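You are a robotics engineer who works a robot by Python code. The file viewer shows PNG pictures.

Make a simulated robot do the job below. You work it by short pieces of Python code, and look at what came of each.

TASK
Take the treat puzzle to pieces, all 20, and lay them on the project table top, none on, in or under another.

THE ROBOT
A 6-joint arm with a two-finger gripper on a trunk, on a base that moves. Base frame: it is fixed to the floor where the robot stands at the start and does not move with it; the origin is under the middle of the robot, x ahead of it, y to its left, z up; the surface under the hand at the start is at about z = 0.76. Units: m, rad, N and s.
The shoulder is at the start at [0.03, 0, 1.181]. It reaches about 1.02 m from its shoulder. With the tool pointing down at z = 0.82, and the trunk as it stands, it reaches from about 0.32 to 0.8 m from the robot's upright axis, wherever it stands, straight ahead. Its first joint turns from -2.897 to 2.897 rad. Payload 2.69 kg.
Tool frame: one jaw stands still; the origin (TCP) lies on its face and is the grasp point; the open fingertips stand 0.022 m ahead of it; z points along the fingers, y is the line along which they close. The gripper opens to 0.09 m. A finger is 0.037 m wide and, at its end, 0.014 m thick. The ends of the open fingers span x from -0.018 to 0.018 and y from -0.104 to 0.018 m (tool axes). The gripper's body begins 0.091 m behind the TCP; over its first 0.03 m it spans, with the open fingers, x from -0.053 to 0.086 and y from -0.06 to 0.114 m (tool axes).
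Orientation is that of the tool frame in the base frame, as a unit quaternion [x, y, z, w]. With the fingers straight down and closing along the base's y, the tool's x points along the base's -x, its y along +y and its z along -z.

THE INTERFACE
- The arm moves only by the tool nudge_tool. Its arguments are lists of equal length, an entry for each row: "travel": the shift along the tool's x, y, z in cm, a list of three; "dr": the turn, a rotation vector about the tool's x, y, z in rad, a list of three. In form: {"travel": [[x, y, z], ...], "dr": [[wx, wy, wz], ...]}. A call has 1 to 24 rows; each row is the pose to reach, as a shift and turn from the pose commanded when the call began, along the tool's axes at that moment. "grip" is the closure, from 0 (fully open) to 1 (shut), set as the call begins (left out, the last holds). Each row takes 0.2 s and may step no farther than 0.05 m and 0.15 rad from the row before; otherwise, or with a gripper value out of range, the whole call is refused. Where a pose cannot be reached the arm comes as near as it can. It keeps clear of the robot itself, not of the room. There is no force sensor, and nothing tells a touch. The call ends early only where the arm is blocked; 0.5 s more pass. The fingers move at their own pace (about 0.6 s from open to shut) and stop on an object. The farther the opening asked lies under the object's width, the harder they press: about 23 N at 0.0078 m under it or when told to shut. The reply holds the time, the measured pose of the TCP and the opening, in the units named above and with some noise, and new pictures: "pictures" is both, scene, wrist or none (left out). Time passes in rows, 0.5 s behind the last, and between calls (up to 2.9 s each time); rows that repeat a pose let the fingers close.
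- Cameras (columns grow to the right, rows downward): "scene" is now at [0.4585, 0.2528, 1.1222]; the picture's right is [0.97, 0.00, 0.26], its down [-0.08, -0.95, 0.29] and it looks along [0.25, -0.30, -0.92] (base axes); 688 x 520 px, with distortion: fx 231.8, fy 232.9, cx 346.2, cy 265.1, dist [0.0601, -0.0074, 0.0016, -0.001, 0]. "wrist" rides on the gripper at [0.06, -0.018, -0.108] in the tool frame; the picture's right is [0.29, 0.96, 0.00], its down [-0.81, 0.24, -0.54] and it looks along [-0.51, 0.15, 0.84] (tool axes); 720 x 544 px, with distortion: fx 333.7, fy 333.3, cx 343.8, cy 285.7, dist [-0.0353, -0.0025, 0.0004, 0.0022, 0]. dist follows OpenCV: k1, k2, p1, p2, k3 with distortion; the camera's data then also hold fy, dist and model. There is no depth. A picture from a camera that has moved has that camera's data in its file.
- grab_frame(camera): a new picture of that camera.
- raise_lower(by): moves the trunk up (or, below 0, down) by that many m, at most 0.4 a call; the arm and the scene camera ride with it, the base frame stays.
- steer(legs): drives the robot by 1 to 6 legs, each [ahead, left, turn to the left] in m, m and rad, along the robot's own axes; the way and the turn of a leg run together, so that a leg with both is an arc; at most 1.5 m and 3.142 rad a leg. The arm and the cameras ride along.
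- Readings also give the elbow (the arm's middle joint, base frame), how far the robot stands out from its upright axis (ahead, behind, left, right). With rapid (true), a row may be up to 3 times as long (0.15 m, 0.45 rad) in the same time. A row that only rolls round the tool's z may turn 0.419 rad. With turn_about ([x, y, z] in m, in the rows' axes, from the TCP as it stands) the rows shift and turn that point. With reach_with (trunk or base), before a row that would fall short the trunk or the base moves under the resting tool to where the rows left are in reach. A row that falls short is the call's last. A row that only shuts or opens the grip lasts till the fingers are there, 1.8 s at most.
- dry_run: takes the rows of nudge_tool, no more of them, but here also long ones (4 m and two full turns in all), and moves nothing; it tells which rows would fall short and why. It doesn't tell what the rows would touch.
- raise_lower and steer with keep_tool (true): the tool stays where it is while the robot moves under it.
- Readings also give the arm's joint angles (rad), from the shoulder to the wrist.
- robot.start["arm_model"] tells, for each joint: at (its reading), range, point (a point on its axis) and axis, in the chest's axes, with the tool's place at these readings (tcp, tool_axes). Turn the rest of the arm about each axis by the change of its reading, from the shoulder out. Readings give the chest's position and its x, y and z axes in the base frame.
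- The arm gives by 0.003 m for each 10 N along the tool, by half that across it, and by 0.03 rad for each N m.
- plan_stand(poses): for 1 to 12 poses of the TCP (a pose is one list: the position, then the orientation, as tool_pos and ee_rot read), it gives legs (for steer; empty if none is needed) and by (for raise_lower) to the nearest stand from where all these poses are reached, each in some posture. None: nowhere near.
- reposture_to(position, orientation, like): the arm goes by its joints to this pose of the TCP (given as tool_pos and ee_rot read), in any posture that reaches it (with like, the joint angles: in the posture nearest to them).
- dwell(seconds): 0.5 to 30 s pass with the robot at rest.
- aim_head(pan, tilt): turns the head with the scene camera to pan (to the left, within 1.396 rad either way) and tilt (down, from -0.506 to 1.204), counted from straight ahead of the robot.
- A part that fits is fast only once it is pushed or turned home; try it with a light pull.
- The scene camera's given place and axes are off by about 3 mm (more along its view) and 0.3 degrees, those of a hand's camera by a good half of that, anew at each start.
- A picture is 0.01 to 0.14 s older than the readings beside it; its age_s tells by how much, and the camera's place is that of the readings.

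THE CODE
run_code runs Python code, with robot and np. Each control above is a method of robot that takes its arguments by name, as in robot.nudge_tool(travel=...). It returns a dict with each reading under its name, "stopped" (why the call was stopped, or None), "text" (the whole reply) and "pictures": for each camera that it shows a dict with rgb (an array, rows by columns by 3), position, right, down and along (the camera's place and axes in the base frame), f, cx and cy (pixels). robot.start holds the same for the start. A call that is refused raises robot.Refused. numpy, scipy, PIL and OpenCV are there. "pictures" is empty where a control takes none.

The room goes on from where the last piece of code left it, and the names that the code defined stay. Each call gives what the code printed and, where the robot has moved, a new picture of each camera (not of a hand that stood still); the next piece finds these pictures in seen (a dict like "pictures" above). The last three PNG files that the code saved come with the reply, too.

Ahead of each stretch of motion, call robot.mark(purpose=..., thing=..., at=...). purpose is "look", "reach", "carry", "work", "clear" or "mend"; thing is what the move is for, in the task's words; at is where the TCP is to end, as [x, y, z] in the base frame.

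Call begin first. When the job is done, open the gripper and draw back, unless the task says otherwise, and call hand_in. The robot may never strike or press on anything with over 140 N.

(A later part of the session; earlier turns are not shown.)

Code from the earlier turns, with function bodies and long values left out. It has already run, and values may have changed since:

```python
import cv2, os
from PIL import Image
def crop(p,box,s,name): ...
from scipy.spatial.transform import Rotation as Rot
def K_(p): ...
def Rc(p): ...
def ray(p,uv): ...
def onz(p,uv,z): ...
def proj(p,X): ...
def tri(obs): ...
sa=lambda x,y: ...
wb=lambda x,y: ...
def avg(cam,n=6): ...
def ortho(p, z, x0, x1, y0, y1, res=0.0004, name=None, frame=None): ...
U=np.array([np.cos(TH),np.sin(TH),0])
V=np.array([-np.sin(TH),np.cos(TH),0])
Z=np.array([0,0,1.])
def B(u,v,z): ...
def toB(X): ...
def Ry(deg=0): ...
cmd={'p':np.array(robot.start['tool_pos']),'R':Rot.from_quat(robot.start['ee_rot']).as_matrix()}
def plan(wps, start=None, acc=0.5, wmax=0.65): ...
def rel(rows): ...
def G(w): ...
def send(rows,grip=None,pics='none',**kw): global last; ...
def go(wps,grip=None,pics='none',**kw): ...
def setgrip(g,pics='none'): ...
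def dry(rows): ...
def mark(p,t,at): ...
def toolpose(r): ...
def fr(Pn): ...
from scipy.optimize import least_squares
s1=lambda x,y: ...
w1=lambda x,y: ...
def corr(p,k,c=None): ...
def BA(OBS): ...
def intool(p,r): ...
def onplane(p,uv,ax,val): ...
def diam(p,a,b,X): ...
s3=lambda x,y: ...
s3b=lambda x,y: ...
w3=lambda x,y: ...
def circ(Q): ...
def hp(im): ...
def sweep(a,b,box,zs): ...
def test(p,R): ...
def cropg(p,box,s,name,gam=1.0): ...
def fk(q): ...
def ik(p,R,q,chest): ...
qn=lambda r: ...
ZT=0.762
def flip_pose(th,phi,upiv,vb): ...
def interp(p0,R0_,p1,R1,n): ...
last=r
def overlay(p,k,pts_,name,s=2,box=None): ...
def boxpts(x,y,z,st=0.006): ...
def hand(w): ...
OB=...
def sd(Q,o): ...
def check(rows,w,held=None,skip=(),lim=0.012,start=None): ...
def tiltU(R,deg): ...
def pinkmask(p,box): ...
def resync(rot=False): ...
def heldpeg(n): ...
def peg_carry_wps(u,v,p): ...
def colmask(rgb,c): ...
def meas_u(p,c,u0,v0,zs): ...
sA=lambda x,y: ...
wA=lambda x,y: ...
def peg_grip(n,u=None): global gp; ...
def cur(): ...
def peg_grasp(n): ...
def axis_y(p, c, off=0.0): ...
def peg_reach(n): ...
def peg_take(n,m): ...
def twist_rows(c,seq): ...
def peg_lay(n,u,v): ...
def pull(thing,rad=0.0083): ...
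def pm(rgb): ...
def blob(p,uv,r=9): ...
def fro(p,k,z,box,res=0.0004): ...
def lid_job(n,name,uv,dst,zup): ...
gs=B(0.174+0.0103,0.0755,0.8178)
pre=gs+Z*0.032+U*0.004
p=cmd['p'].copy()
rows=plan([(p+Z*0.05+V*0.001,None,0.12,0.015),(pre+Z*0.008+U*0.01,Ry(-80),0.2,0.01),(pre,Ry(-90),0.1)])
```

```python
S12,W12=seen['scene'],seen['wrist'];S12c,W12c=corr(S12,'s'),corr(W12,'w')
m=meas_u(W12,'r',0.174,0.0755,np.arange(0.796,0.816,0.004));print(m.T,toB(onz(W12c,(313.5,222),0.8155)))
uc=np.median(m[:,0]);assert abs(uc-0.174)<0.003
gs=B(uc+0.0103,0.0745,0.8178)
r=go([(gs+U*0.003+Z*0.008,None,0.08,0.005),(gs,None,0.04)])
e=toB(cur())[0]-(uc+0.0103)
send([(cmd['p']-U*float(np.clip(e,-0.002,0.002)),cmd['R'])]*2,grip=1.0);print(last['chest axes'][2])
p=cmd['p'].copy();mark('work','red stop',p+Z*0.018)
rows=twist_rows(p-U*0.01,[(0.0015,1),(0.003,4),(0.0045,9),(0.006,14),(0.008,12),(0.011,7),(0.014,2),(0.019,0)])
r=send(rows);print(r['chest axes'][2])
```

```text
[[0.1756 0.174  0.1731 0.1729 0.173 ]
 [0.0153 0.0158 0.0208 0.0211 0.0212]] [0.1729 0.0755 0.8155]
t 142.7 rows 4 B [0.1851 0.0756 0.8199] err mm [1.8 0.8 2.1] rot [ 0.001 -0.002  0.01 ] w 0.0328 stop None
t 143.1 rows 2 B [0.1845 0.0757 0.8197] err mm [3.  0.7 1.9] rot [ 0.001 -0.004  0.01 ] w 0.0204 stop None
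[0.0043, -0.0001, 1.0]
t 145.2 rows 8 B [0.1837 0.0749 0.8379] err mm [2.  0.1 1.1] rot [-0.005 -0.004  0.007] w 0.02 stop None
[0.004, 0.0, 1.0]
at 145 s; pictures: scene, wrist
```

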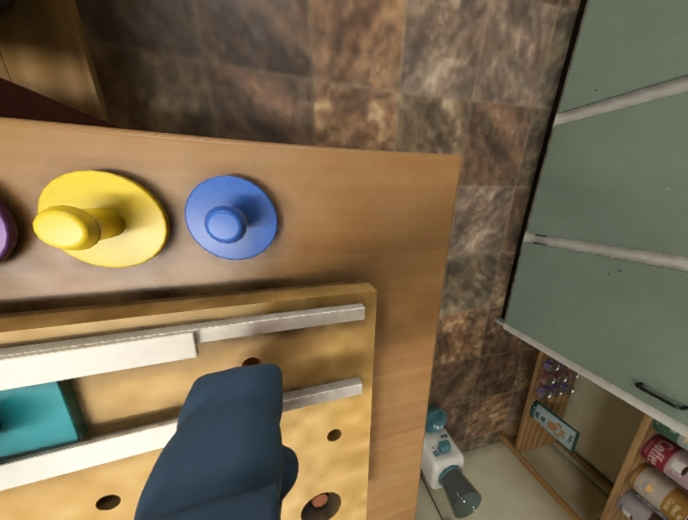

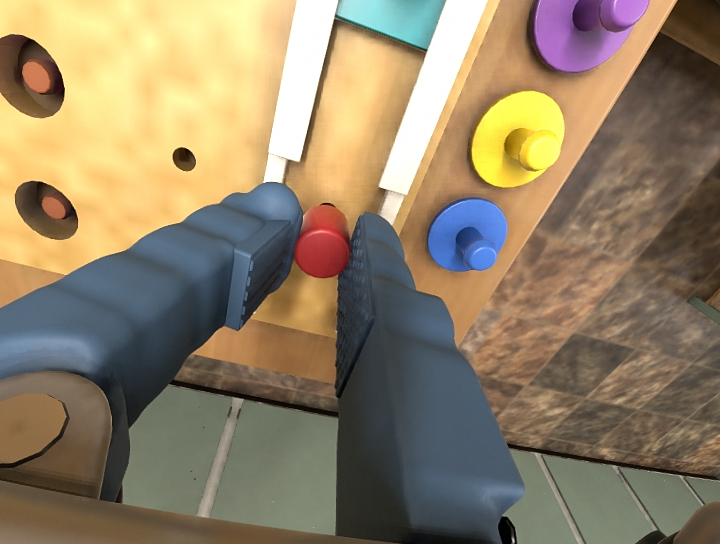

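```python
OB.pop('red');a=52;p=cmd['p'].copy()
pl=B(0.0+0.010,0.645,ZT+0.0332);helds=boxpts((-.007,.007),(-.017,-.003),(0.004,0.045),0.007)
rows=plan([(p+Z*0.045,None,0.12,0.025),(pl+Z*0.075-V*0.02,tiltU(Ry(-90),a-4),0.23,0.05),(pl+Z*0.012,tiltU(Ry(-90),a),0.12),(pl,None,0.04)])
res=check(rows,0.02,helds,lim=0.012);dry(rows)
```

```text
rows 20 close: {('held', 'board'): (0.0097, 0), ('held', 'table'): (-0.0, 19), ('mov', 'table'): (0.0049, 19), ('fix', 'table'): (0.0055, 19), ('scam', 'wand'): (0.0114, 19)}
every row is in reach
at 145 s; pictures: scene, wrist
```

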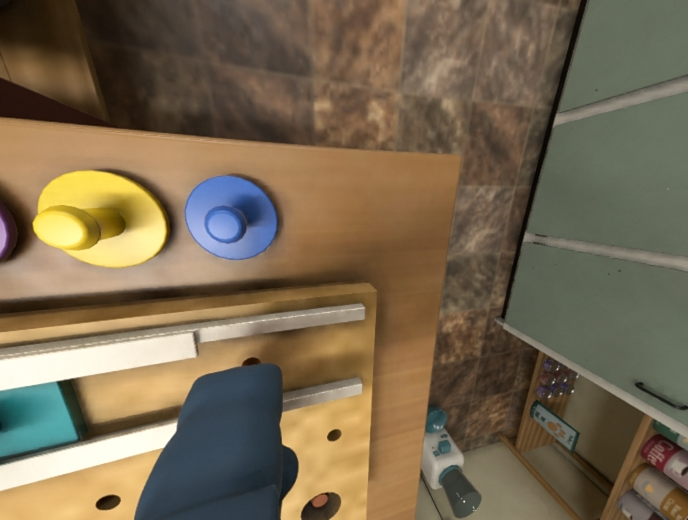

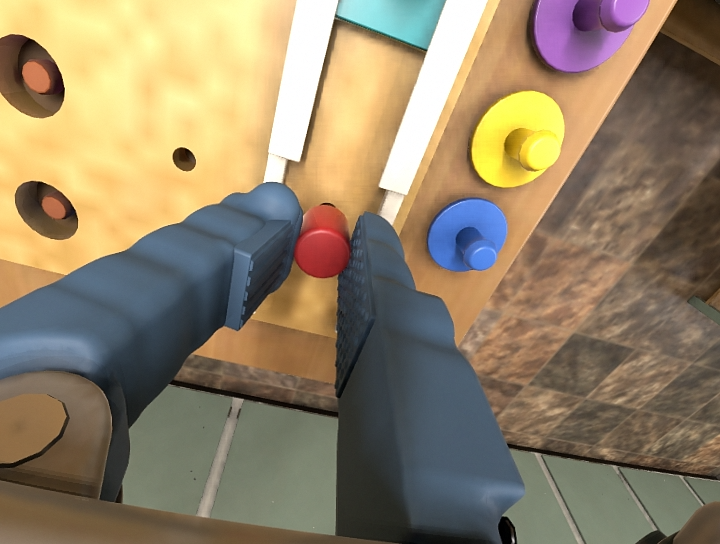

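```python
mark('carry','red stop',pl);send(rows)
mark('clear','red stop',pl+Z*0.04)
r=send([(cmd['p'],cmd['R']),(cmd['p']+U*0.002,cmd['R'])],grip=G(0.031))
```

```text
t 150.3 rows 20 B [0.0082 0.6432 0.7944] err mm [-2.1 -1.5 -0.8] rot [-0.008 -0.003  0.008] w 0.02 stop None
t 151.4 rows 2 B [0.0104 0.6444 0.7942] err mm [-1.7 -0.3 -1. ] rot [-0.002 -0.001  0.009] w 0.0313 stop None
at 151 s; pictures: scene, wrist
```

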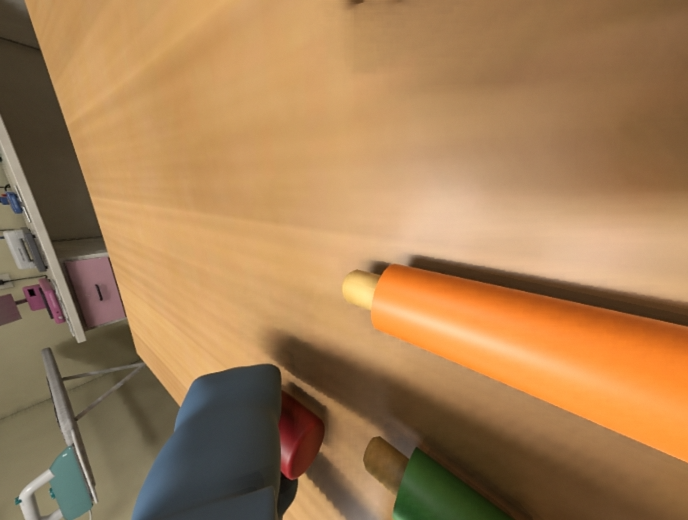

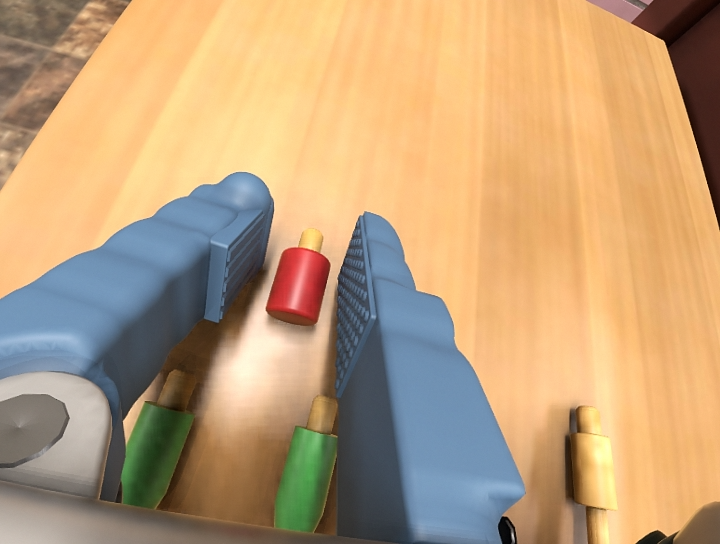

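```python
OB['L_red']=('b',(-0.012,0.011),(0.632,0.685),(ZT,ZT+0.021))
OB['sl1']=('c',0.173,0.1797,0.009,0.786,0.817);OB['sl2']=('c',0.173,0.294,0.009,0.786,0.817)
g=B(0.173,0.1797+0.013,0.822);p=cmd['p'].copy()
rows=plan([(p+Z*0.05-V*0.005,None,0.12,0.025),(g+Z*0.075+V*0.03-U*0.02,Ry(-8),0.23,0.04),(g+Z*0.02,Ry(0),0.12),(g,None,0.06)],wmax=0.7)
res=check(rows,0.031,lim=0.008);dry(rows[:24])
mark('reach','first slider',g);r=send(rows)
```

```text
rows 20 close: {('fix', 'L_red'): (0.001, 0), ('mov', 'L_red'): (0.0058, 0), ('fix', 'sl1'): (0.004, 19), ('fix', 'railN'): (0.0032, 19), ('fix', 'railF'): (0.003, 19), ('mov', 'railN'): (0.0022, 19), ('mov', 'railF'): (0.002, 19)}
every row is in reach
t 155.9 rows 20 B [0.1722 0.1932 0.8238] err mm [-0.7  0.6  1.8] rot [-0.004  0.     0.004] w 0.0313 stop None
at 156 s; pictures: scene, wrist
```

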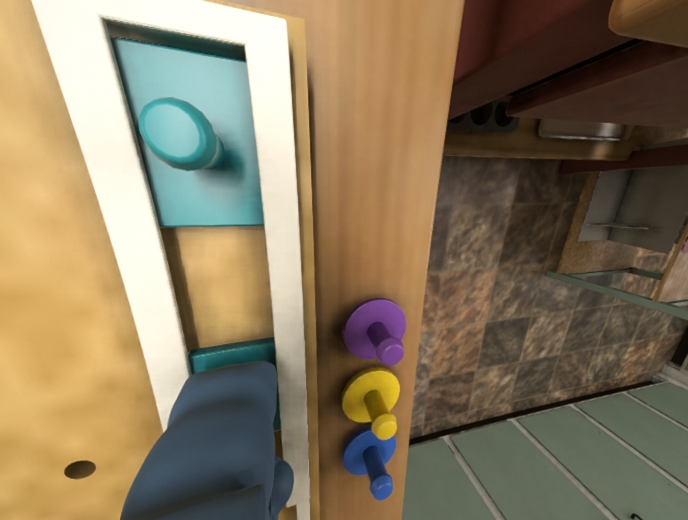

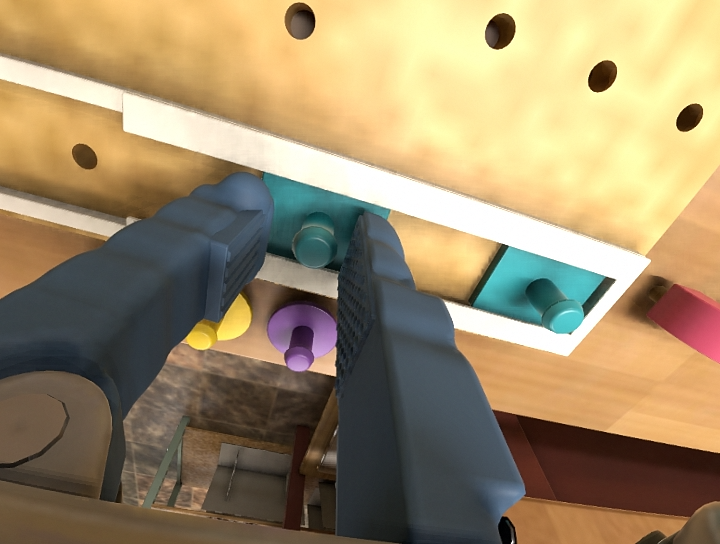

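```python
def holepos(r,uvb,z=0.7865):
    p=r['pictures']['wrist'];q=corr(p,'w');uv=proj(q,B(uvb[0],uvb[1],z))[0];b=blob(p,uv,18);b=blob(p,b,18);return toB(onz(q,b,z))
h0=holepos({'pictures':seen},(0.104,0.154));print(h0)
mark('work','first slider',B(0.173,0.067,0.821))
r=go([(B(0.173,0.16,0.8208),None,0.04)],grip=G(0.022),pics='wrist')
h1=holepos(r,h0);print(h1)
if np.linalg.norm(h1-h0)<0.004:
    r=go([(B(0.173,0.067,0.8208),None,0.07)])
```

```text
[0.1027 0.1538 0.7865]
t 158.0 rows 5 B [0.1721 0.1608 0.8208] err mm [-0.7  0.9  0. ] rot [-0.004  0.     0.004] w 0.0219 stop None
[0.1024 0.1549 0.7865]
t 160.1 rows 8 B [0.1746 0.0655 0.8223] err mm [ 1.3 -1.7  1.5] rot [-0.002  0.     0.004] w 0.0219 stop None
at 160 s; pictures: scene, wrist
```

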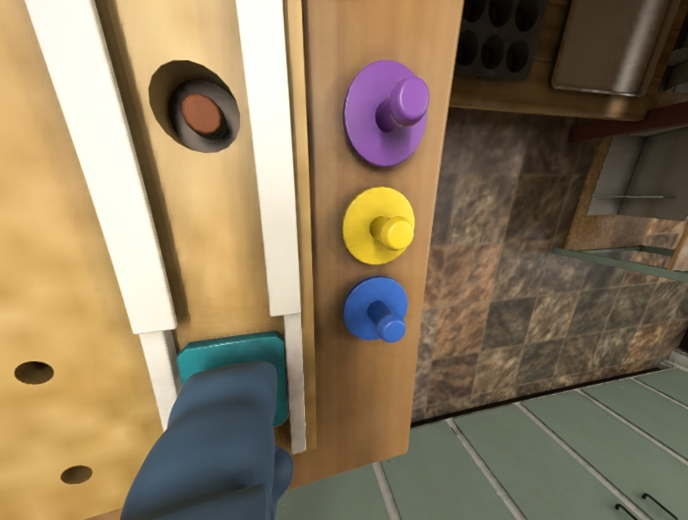

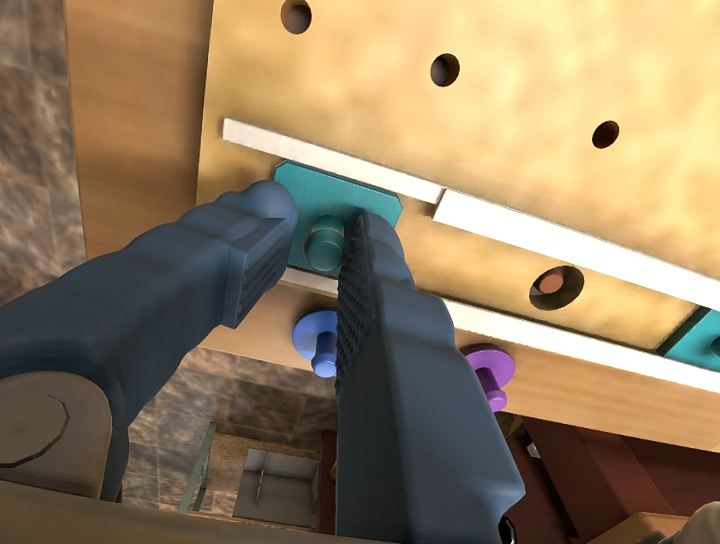

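```python
Wc=corr(seen['wrist'],'w');Sc=corr(seen['scene'],'s')
te=[toB(onz(Wc,q,ZT))[:2] for q in [(66,0),(74,130),(87,255)]]+[toB(onz(Sc,q,ZT))[:2] for q in [(408,453),(300,477)]]
be=[toB(onz(Wc,q,0.7862))[:2] for q in [(212,0),(203,100),(197,200)]]+[toB(onz(Sc,q,0.7862))[:2] for q in [(316,447),(125,511)]]
print('table edge',te,'\nboard edge',be)
print('plate',[toB(onz(Wc,q,0.7915))[:2] for q in [(289,160),(398,196),(402,207),(276,166)]],[toB(onz(Sc,q,0.7915))[:2] for q in [(178,356),(286,340),(288,420)]])
def slider_out(name,uc,vc):
    p=cmd['p']-Z*0.002
    r=send([(p,cmd['R'])],grip=1.0);assert 0.013<r['grip_width']<0.02
    zg=cur()[2];d=B(uc+0.0085,vc,zg-0.0245+0.0003)
    held=boxpts((-.023,.023),(-.037,.02),(zg-0.7915,zg-0.7865),0.008)
    up=p+Z*0.026
    rows=plan([(p+Z*0.01,None,0.05),(up,None,0.1,0.008),(np.r_[d[:2],up[2]-0.004],Ry(-90),0.2,0.008),(d+Z*0.008,None,0.08),(d,None,0.04)],wmax=0.7)
    res=check(rows,0.017,held,lim=0.005)
    assert all(v[0]>0.002 or k[1]=='table' or v[1]<3 for k,v in res.items()),res
    mark('carry',name,d);send(rows)
    mark('clear',name,d+Z*0.04)
    r=send([(cmd['p'],cmd['R']),(cmd['p']+U*0.002,cmd['R'])],grip=G(0.03))
    OB['L_'+name]=('c',uc,vc,0.009,ZT,0.793);OB['Lp_'+name]=('b',(uc-0.029,uc+0.029),(vc-0.023,vc+0.023),(ZT,ZT+0.005))
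```

```text
table edge [array([ 0.1202, -0.069 ]), array([ 0.172 , -0.0695]), array([ 0.2419, -0.0698]), array([ 0.2962, -0.0722]), array([ 0.2008, -0.0613])] 
board edge [array([ 0.1068, -0.002 ]), array([ 0.1386, -0.0018]), array([ 0.1794, -0.001 ]), array([ 0.2108, -0.0021]), array([ 0.114 , -0.0055])]
plate [array([0.1497, 0.0351]), array([0.1506, 0.082 ]), array([0.1545, 0.0854]), array([0.1534, 0.0306])] [array([0.1509, 0.082 ]), array([0.1965, 0.0812]), array([0.195 , 0.0306])]
at 160 s; pictures: none, as the robot has not moved
```

```python
OB.pop('sl1');OB['board']=('b',(0.002,0.212),(-0.002,0.337),(ZT,0.7865))
slider_out('first slider',0.19,-0.0355)
```

```text
t 160.8 rows 1 B [0.1751 0.0642 0.8216] err mm [ 1.6 -3.1  2.8] rot [-0.002  0.     0.004] w 0.0155 stop None
rows 18 close: {('held', 'board'): (0.0001, 0), ('held', 'railN0'): (0.001, 0), ('held', 'railF0'): (0.001, 0), ('held', 'table'): (0.0003, 17)}
t 165.3 rows 18 B [ 0.1996 -0.0364  0.7989] err mm [ 0.9 -1.1  1.5] rot [-0.006 -0.005  0.007] w 0.0155 stop None
t 166.4 rows 2 B [ 0.2025 -0.0364  0.7982] err mm [ 1.8 -1.2  0.8] rot [-0.006 -0.002  0.007] w 0.0295 stop None
at 166 s; pictures: scene, wrist
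```

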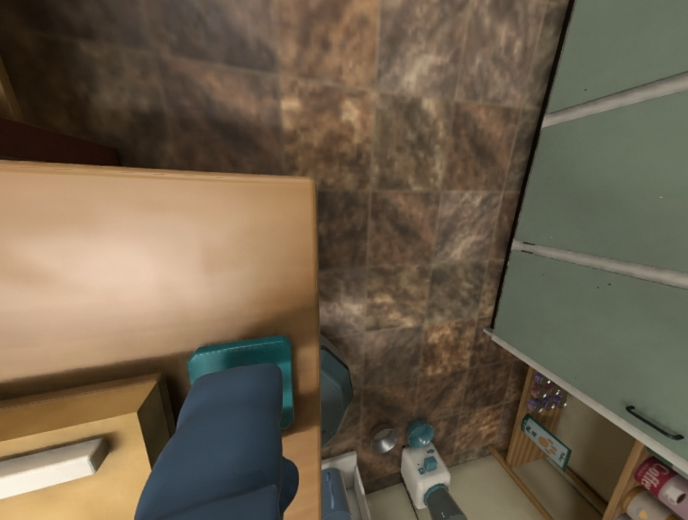

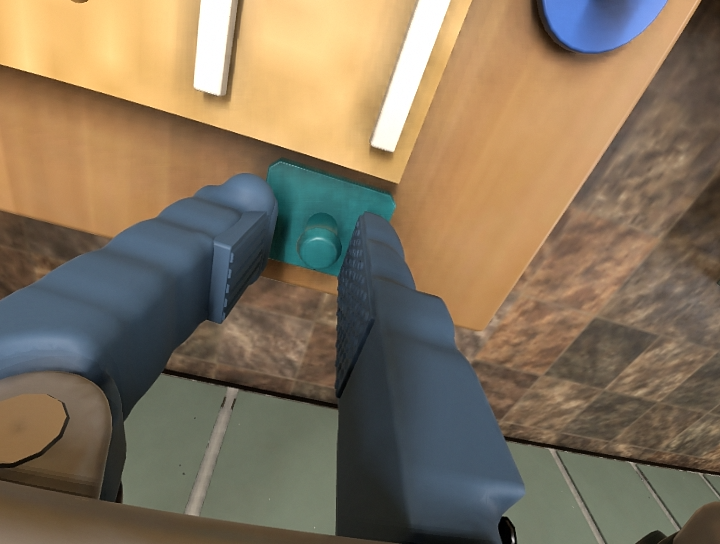

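```python
g=B(0.1725,0.294+0.013,0.8212);p=cmd['p'].copy()
rows=plan([(p+Z*0.06,None,0.12,0.025),(g+Z*0.05-V*0.01,Ry(-4),0.23,0.03),(g+Z*0.02,Ry(0),0.12),(g,None,0.06)],wmax=0.7)
res=check(rows,0.03,lim=0.008)
assert all(v[0]>0.001 or v[1]<2 for v in res.values())
mark('reach','second slider',g);r=send(rows,pics='wrist')
Image.fromarray(r['pictures']['wrist']['rgb']).save('a.png')
mark('work','second slider',B(0.173,0.067,0.821))
r=go([(B(0.1725,0.29,0.8208),None,0.04),(B(0.1722,0.068,0.8203),None,0.08)],grip=G(0.022))
```

```text
rows 18 close: {('fix', 'L_first slider'): (0.0015, 0), ('fix', 'sl2'): (0.0039, 16), ('mov', 'sl2'): (0.0072, 17), ('mov', 'railN'): (0.0013, 17), ('mov', 'railF'): (0.0012, 17), ('fix', 'railN'): (0.0023, 17), ('fix', 'railF'): (0.0022, 17)}
t 171.1 rows 18 B [0.1716 0.3071 0.8218] err mm [-0.8  0.3  0.6] rot [-0.004  0.     0.002] w 0.0295 stop None
t 175.5 rows 17 B [0.1741 0.0683 0.8214] err mm [ 2.  -0.   1.1] rot [-0.004  0.     0.002] w 0.0214 stop None
at 176 s; pictures: scene, wrist, a.png
```

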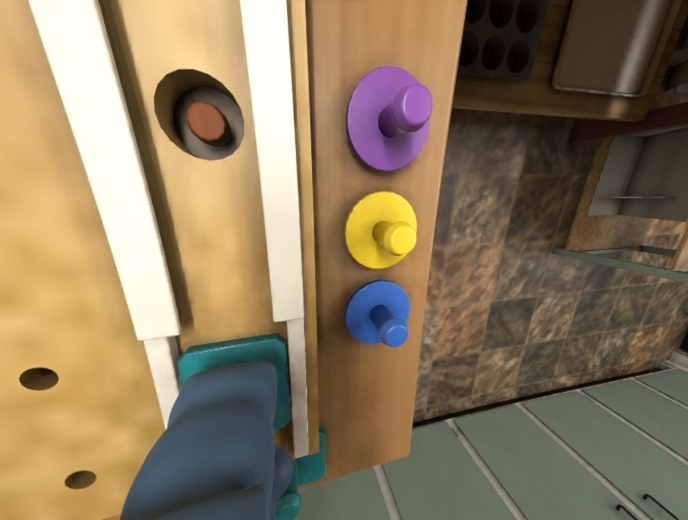

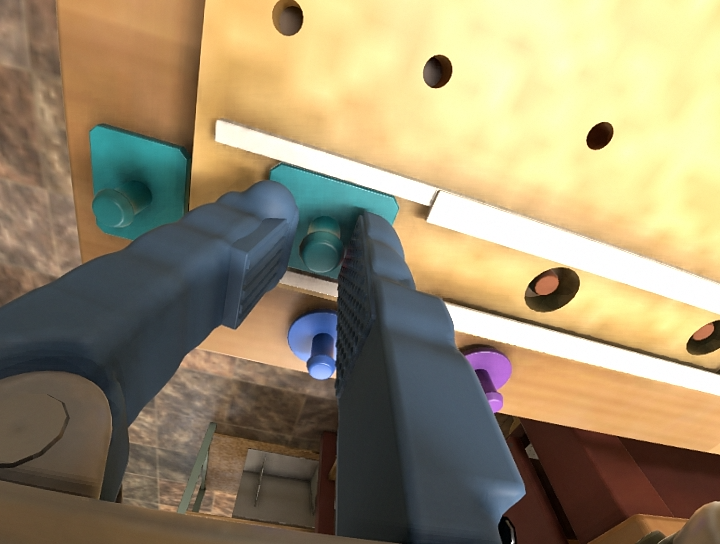

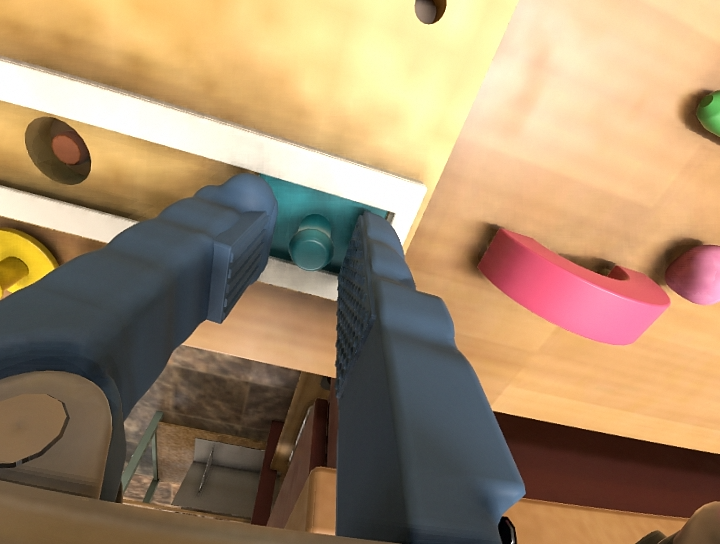

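```python
S13,W13=seen['scene'],seen['wrist']
OB.pop('sl2')
slider_out('second slider',0.124,-0.0355)
```

```text
t 176.3 rows 1 B [0.1743 0.0682 0.8214] err mm [ 2.1 -0.1  3.1] rot [-0.004  0.     0.002] w 0.0161 stop None
rows 18 close: {('held', 'board'): (-0.0002, 0), ('held', 'railN0'): (0.0002, 0), ('held', 'railF0'): (0.0018, 0), ('held', 'table'): (0.0003, 17)}
t 180.3 rows 18 B [ 0.1339 -0.0369  0.7972] err mm [ 1.1 -1.7  0. ] rot [-0.004 -0.001  0.007] w 0.0161 stop None
t 181.2 rows 2 B [ 0.1344 -0.0357  0.7966] err mm [-0.1 -0.2 -0.6] rot [-0.004 -0.001  0.007] w 0.0302 stop None
at 181 s; pictures: scene, wrist
```

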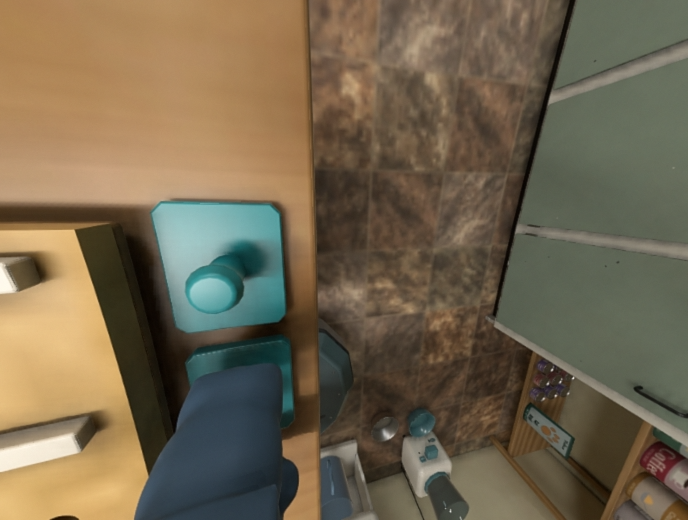

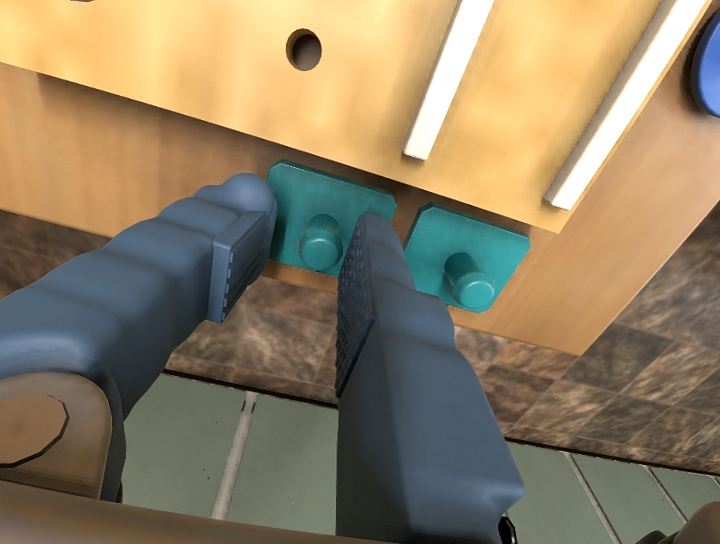

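```python
HULL=np.array([[0.208,0],[0.210,0.008],[0.210,0.0245],[0.203,0.0345]])
def roll2d(th):
    # board cross-section (u,z) -> table plane, rolling on its far edge
    def R2(a):return np.array([[np.cos(a),np.sin(a)],[-np.sin(a),np.cos(a)]])
    th=np.radians(th);piv=HULL[0].copy();i=0
    while i<3:
        d=HULL[i+1]-HULL[i];a=np.arctan2(d[1],d[0])
        if th<=a:break
        piv=piv+[np.linalg.norm(d),0];i+=1
    R=R2(th);return R,piv-R@HULL[i]
def board_T(th,org,yaw=0.0):
    R,t=roll2d(th);Y=Rot.from_rotvec(Z*yaw).as_matrix()@np.array([U,V,Z]).T
    M=np.array([[R[0,0],0,R[0,1]],[0,1,0],[R[1,0],0,R[1,1]]])
    return Y@M,B(org[0],org[1],ZT)+Y@np.array([t[0],0,t[1]])
PHI=np.radians(18);zt=np.array([np.sin(PHI),np.cos(PHI),0]);yt=np.array([0,0,-1.]);Rg=np.array([np.cross(yt,zt),yt,zt]).T
pg=np.array([0.012,0.028,0])-0.013*zt
def flip(th,org,yaw=0.0):
    M,t=board_T(th,org,yaw);return M@pg+t,M@Rg
org=(-0.21,0.023);ch=np.array(last['chest position'])
p0,Rf=flip(0,org);ppre=p0-Rf[:,2]*0.055-Z*0.004
qpre,e,js=ik(ppre,Rf,[0.85,1.68,2.03,-1.8,-1.42,-2.1],ch);print('pre',qpre.round(2),e,toB(js[2]),toB(js[4]))
q=qpre;rows=[]
for th in range(0,166,5):
    rows.append(flip(th,org));q,e,js=ik(*rows[-1],q,ch)
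    if th%15==0 or th>150:print(th,toB(rows[-1][0]),q.round(2),round(e,4),'wrist',toB(js[4]).round(3))
OBsave=dict(OB)
for k in ('board','railN','railF','railN0','railF0'):OB.pop(k)
check(rows,0.0245,lim=0.03,start=(ppre,Rf))
for n in (28,30,31,32): check(rows[n:n+1],0.0245,lim=0.02,start=rows[n-1])
OB=OBsave
print(robot.plan_stand(poses=[[*map(float,p),*map(float,Rot.from_matrix(R).as_quat())] for p,R in [(ppre,Rf)]+rows[0:33:4]])['text'])
```

```text
pre [ 1.13  1.66  1.97 -2.16 -1.29 -1.97] 2.6283322424524432e-06 [-0.213  -0.3545  1.1076] [-0.2926 -0.24    0.7579]
0 [-0.202   0.0386  0.762 ] [ 0.94  1.68  2.03 -1.96 -1.33 -2.09] 0.0001 wrist [-0.276 -0.188  0.762]
15 [-0.1952  0.0386  0.8138] [ 0.91  1.5   2.21 -1.9  -1.27 -1.85] 0.0 wrist [-0.266 -0.188  0.833]
30 [-0.1752  0.0386  0.862 ] [ 0.84  1.31  2.32 -1.85 -1.25 -1.54] 0.0 wrist [-0.239 -0.188  0.899]
45 [-0.1434  0.0386  0.9034] [ 0.75  1.12  2.36 -1.83 -1.25 -1.14] 0.0 wrist [-0.195 -0.188  0.955]
60 [-0.102   0.0386  0.9352] [ 0.66  0.98  2.3  -1.86 -1.26 -0.69] 0.0 wrist [-0.139 -0.188  0.999]
75 [-0.0538  0.0386  0.9552] [ 0.58  0.91  2.18 -1.91 -1.28 -0.22] 0.0 wrist [-0.073 -0.188  1.026]
90 [-0.0018  0.0386  0.964 ] [ 0.52  0.93  1.99 -1.98 -1.34  0.22] 0.0 wrist [-0.002 -0.188  1.038]
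105 [0.0514 0.0386 0.9635] [ 0.47  1.    1.76 -2.04 -1.43  0.63] 0.0 wrist [ 0.07  -0.188  1.035]
120 [0.1025 0.0386 0.9492] [ 0.44  1.13  1.49 -2.07 -1.54  1.02] 0.0 wrist [ 0.139 -0.188  1.013]
135 [0.1485 0.0386 0.9243] [ 0.42  1.31  1.16 -2.08 -1.67  1.4 ] 0.0 wrist [ 0.2   -0.188  0.976]
150 [0.1866 0.0386 0.8894] [ 0.4   1.57  0.73 -2.03 -1.83  1.82] 0.0001 wrist [ 0.25  -0.188  0.926]
155 [0.1971 0.0386 0.8757] [ 0.39  1.7   0.49 -1.99 -1.9   2.  ] 0.0 wrist [ 0.264 -0.188  0.907]
160 [0.2064 0.0386 0.8611] [ 0.39  1.79  0.33 -1.96 -1.94  2.15] 0.0132 wrist [ 0.264 -0.186  0.891]
165 [0.2144 0.0386 0.8458] [ 0.39  1.81  0.33 -1.96 -1.95  2.21] 0.0306 wrist [ 0.258 -0.183  0.877]
rows 34 close: {('body', 'table'): (0.009, 0), ('body', 'L_first slider'): (0.0232, 33), ('body', 'Lp_first slider'): (0.0154, 33), ('mov', 'L_blue'): (0.0192, 33), ('mov', 'table'): (0.0235, 33), ('mov', 'Lp_first slider'): (0.0208, 33)}
rows 1 close: {}
rows 1 close: {}
rows 1 close: {}
rows 1 close: {}
legs: [[0.225, -0.45, 0.0]]
by: 0.0
at 181 s; pictures: scene, wrist
```

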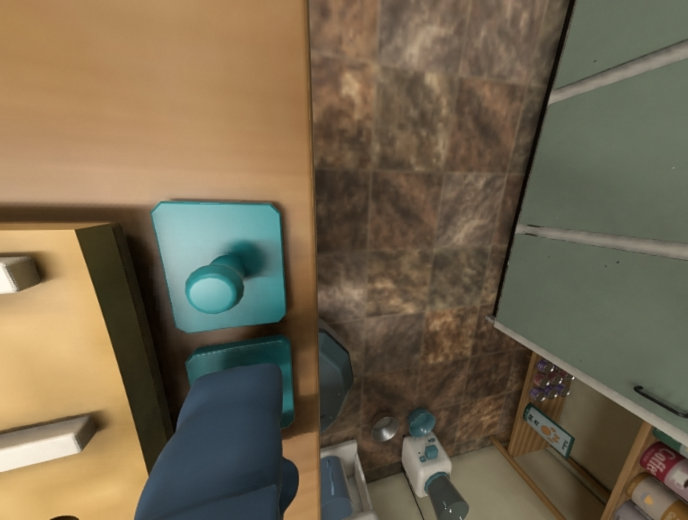

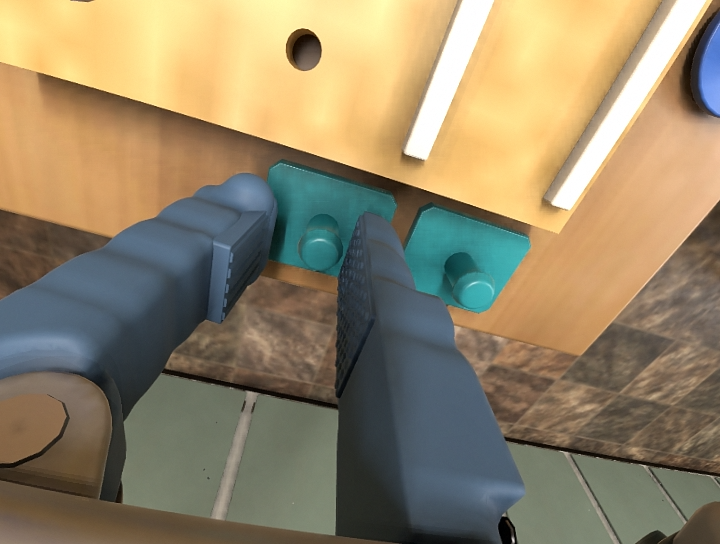

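```python
def P7(p,R):return [*map(float,p),*map(float,Rot.from_matrix(R).as_quat())]
print('pre',robot.plan_stand(poses=[P7(ppre,Rf)])['text'].replace('\n',' '))
for th in (0,15,30,45,60,90,120,135,145,150,155):
    print(th,robot.plan_stand(poses=[P7(*flip(th,org))])['text'].replace('\n',' '))
```

```text
pre legs: [] by: 0.0
0 legs: [] by: 0.0
15 legs: [] by: 0.0
30 legs: [] by: 0.0
45 legs: [] by: 0.0
60 legs: [] by: 0.0
90 legs: [] by: 0.0
120 legs: [] by: 0.0
135 legs: [[0.0, -0.15, 0.0]] by: -0.1
145 legs: [[0.075, -0.3, 0.0]] by: 0.0
150 legs: [[0.075, -0.3, 0.0]] by: -0.1
155 legs: [[0.075, -0.3, 0.0]] by: -0.1
at 181 s; pictures: scene, wrist
```

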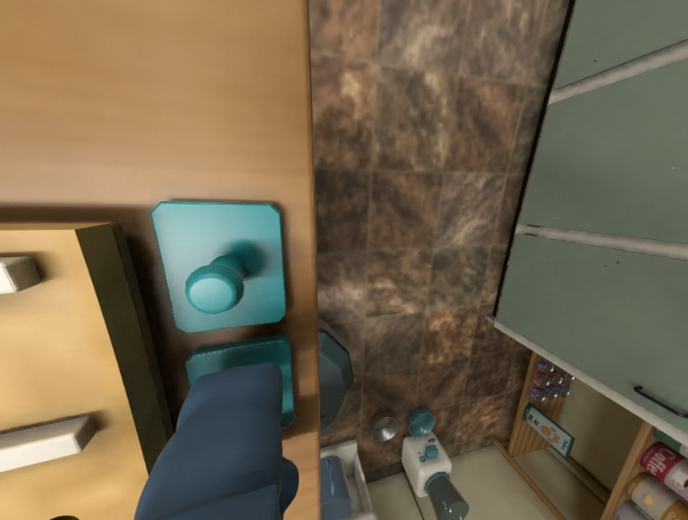

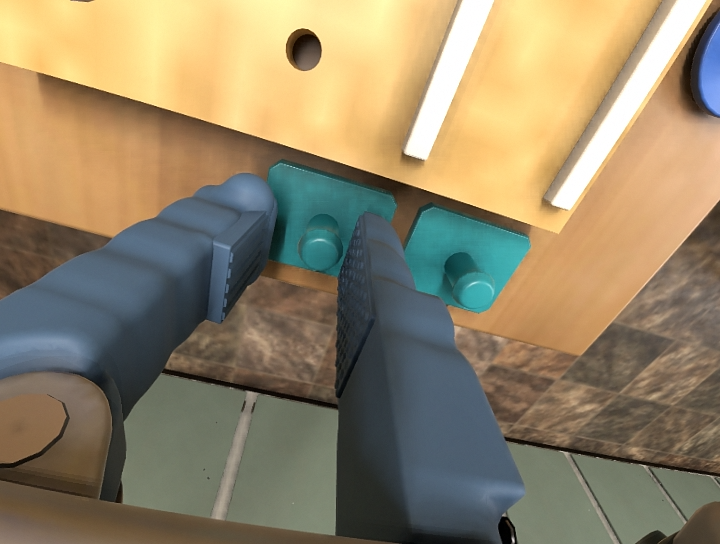

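```python
for th in (120,135,145,155):
    p1,R1=flip(th,org)
    print(th);dry([(cmd['p']+Z*0.2,cmd['R']),(p1,R1)])
```

```text
120
every row is in reach
135
every row is in reach
145
every row is in reach
155
every row is in reach
at 181 s; pictures: scene, wrist
```

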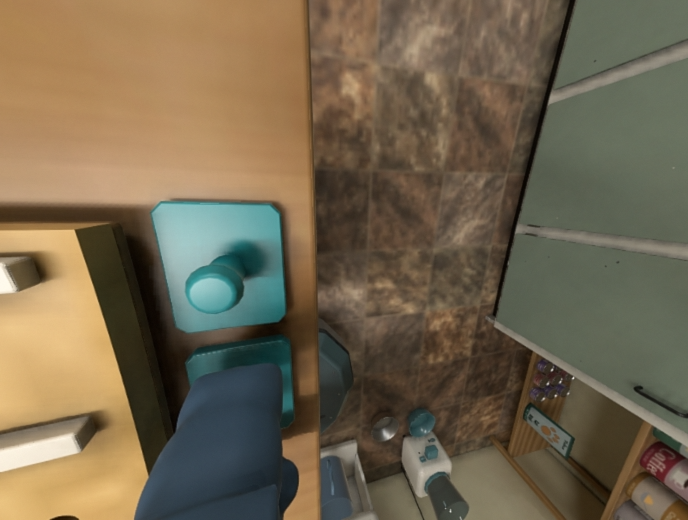

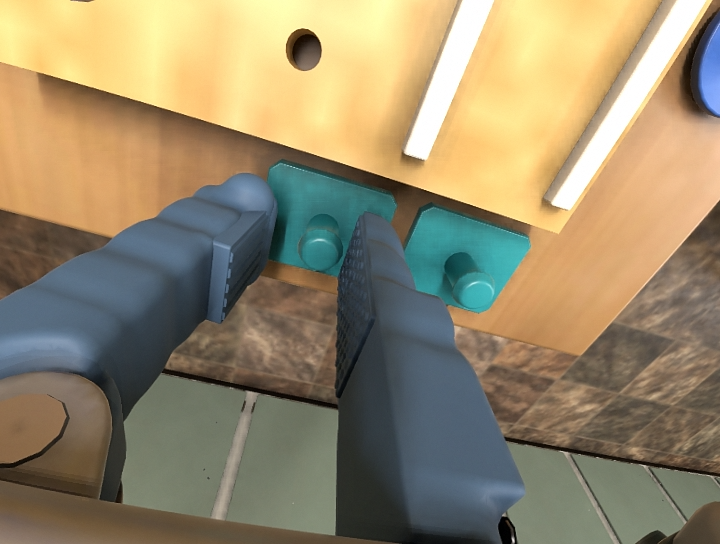

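```python
g=B(0.1545,0.163,0.8092);p=cmd['p'].copy()
rows=plan([(p+Z*0.045,None,0.12,0.02),(g+Z*0.04+U*0.004,None,0.2,0.02),(g+Z*0.008+U*0.004,None,0.08,0.004),(g+U*0.001,None,0.035)])
res=check(rows,0.028,lim=0.006)
mark('reach','board',g);r=send(rows,pics='wrist')
Image.fromarray(r['pictures']['wrist']['rgb']).save('a.png')
r=setgrip(G(0.009));print(r['chest axes'][2])
```

```text
rows 11 close: {('fix', 'L_second slider'): (0.0015, 0), ('fix', 'railN'): (0.0015, 10), ('mov', 'board'): (-0.0003, 10), ('fix', 'board'): (0.0007, 10)}
t 183.9 rows 11 B [0.1561 0.1628 0.8109] err mm [ 0.5 -0.3  1.7] rot [-0.004 -0.001  0.007] w 0.0302 stop None
t 184.4 rows 1 B [0.156  0.1644 0.8098] err mm [0.7 1.3 0.6] rot [-0.006  0.     0.007] w 0.0079 stop None
[0.004, 0.0005, 1.0]
at 184 s; pictures: scene, wrist, a.png
```

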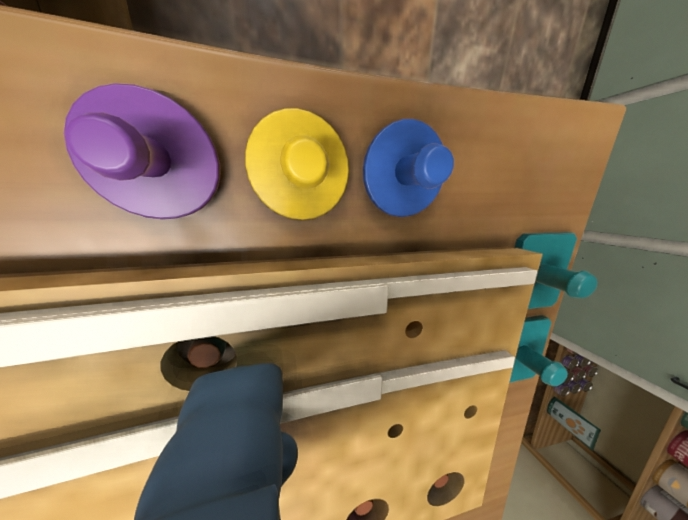

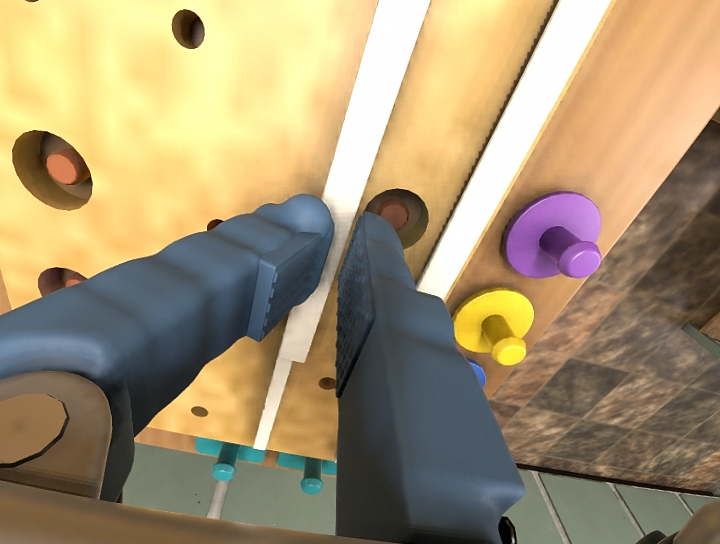

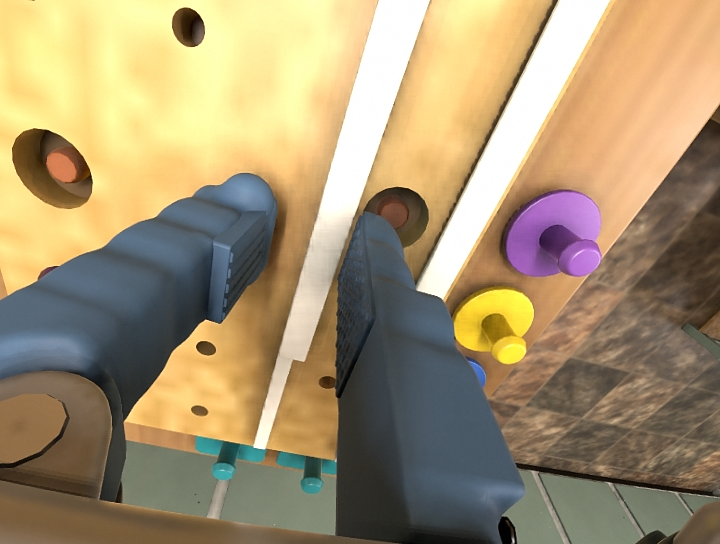

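```python
S14,W14=seen['scene'],seen['wrist'];p_start=cmd['p'].copy()
mark('work','board',p_start-U*0.212+V*0.022)
r=go([(p_start-U*0.008,None,0.03),(p_start-U*0.135+V*0.016,None,0.07)]);print(r['chest axes'][2])
```

```text
t 187.0 rows 11 B [0.0237 0.1792 0.8107] err mm [ 3.2 -0.3  1.5] rot [-0.006 -0.008  0.003] w 0.0079 stop None
[0.0039, 0.0006, 1.0]
at 187 s; pictures: scene, wrist
```

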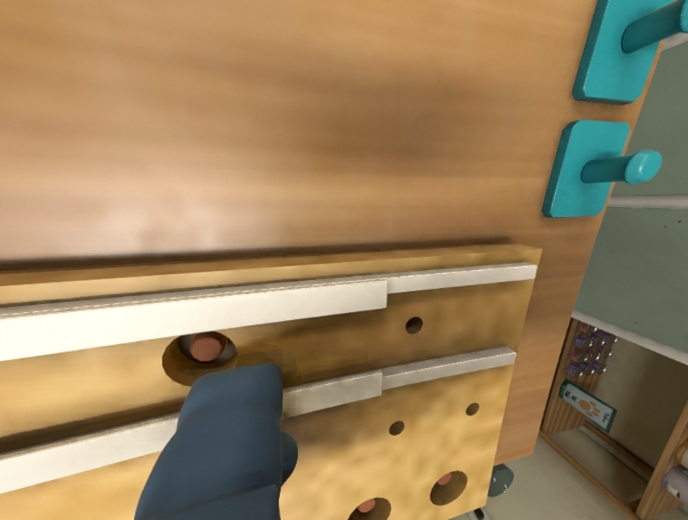

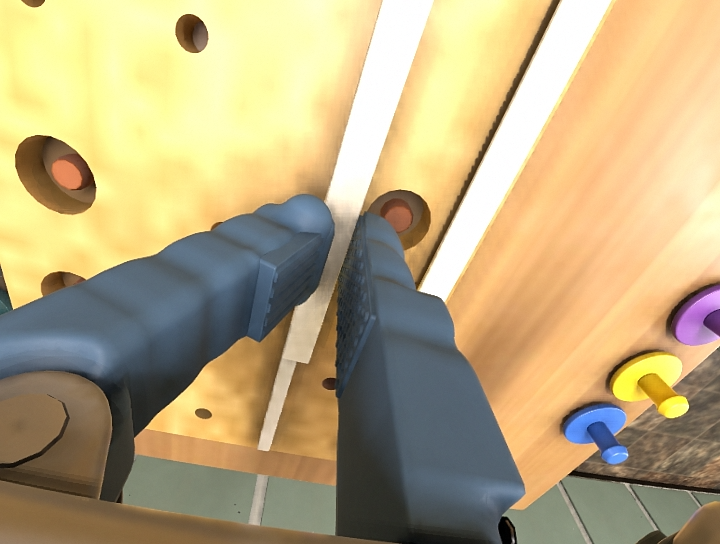

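```python
r=go([(B(-0.0595,0.1845,0.8092),None,0.06)]);print(r['chest axes'][2])
```

```text
t 189.0 rows 8 B [-0.0574  0.1855  0.811 ] err mm [2.3 0.6 1.8] rot [-0.006 -0.008  0.005] w 0.0079 stop None
[0.0034, 0.0007, 1.0]
at 189 s; pictures: scene, wrist
```

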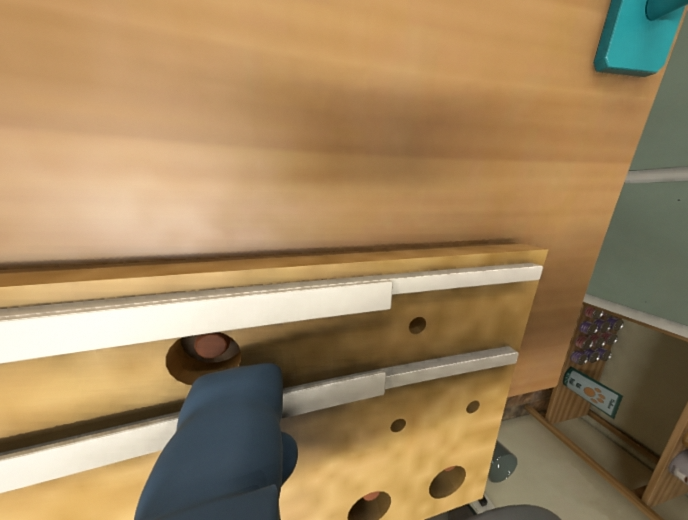

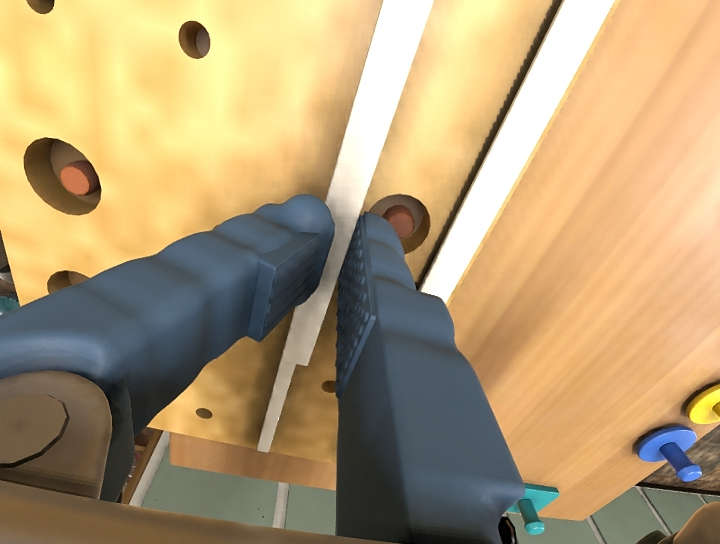

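```python
S15,W15=seen['scene'],seen['wrist']
def refine(p,uv,q,uq,r=14):
    a=p['rgb'].astype(np.float32).mean(2);b=q['rgb'].astype(np.float32).mean(2)
    t=cv2.getRectSubPix(a,(2*r+1,2*r+1),tuple(map(float,uv)));s=cv2.getRectSubPix(b,(2*r+17,2*r+17),tuple(map(float,uq)))
    m=cv2.matchTemplate(s,t,cv2.TM_CCOEFF_NORMED);m=cv2.resize(m,None,fx=8,fy=8,interpolation=cv2.INTER_CUBIC);y,x=np.unravel_index(m.argmax(),m.shape)
    return np.array(uq)+np.array([(x+.5)/8-.5-8,(y+.5)/8-.5-8])
F=[('w',(188,29),(194,39),0.7865,22),('w',(199,411),(204,413),0.7865,12),('w',(305,362),(309,365),0.7965,8),('w',(259,449),(263,451),0.7935,9),
   ('s',(414,329),(417,325),0.7865,13),('s',(395,431),(398,425),0.7865,12),('s',(470,412),(473,407),0.7865,11),('s',(386,313),(391,308),0.7965,7),('s',(380,376),(384,371),0.7965,7),('s',(541,254),(547,250),0.7865,6)]
obs=[]
for k,a,b,z,rr in F:
    p,q=(W14,W15) if k=='w' else (S14,S15)
    obs.append((k,onz(corr(p,k),a,z),refine(p,a,q,b,rr)))
for k,p,q,a,b in (('w',W14,W15,(52,170),(62,176)),('s',S14,S15,(445,489),(447,483))):
    obs.append((k,onz(corr(p,k),a,0.7865),np.array(b,float)))
cen=B(0.107,0.1675,0.7865)
def resb(x):
    Q=Rot.from_rotvec(x[3]*U+x[4]*V+x[5]*Z).as_matrix();t=x[0]*U+x[1]*V+x[2]*Z
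    return np.concatenate([proj(corr(W15 if k=='w' else S15,k),cen+Q@(X-cen)+t)[0]-uv for k,X,uv in obs])
s=least_squares(resb,[-0.21,0.02,0,0,0,0],loss='soft_l1');print(s.x,np.degrees(s.x[3:]),s.fun.round(1))
Image.fromarray(np.hstack([W14['rgb'],W15['rgb']])).save('a.png')
```

```text
[-0.2105  0.0195 -0.0012  0.004  -0.0248  0.0001] [ 0.2293 -1.4183  0.0084] [ 0.5  1.8 -0.1  0.3 -0.1  1.  -0.3  0.1 -0.5  0.2 -0.5  1.  -0.6  0.7 -0.8  0.2 -0.9  0.9 -0.4 -0.6  0.1  1.5 -0.9 -0.2]
at 189 s; pictures: a.png
```

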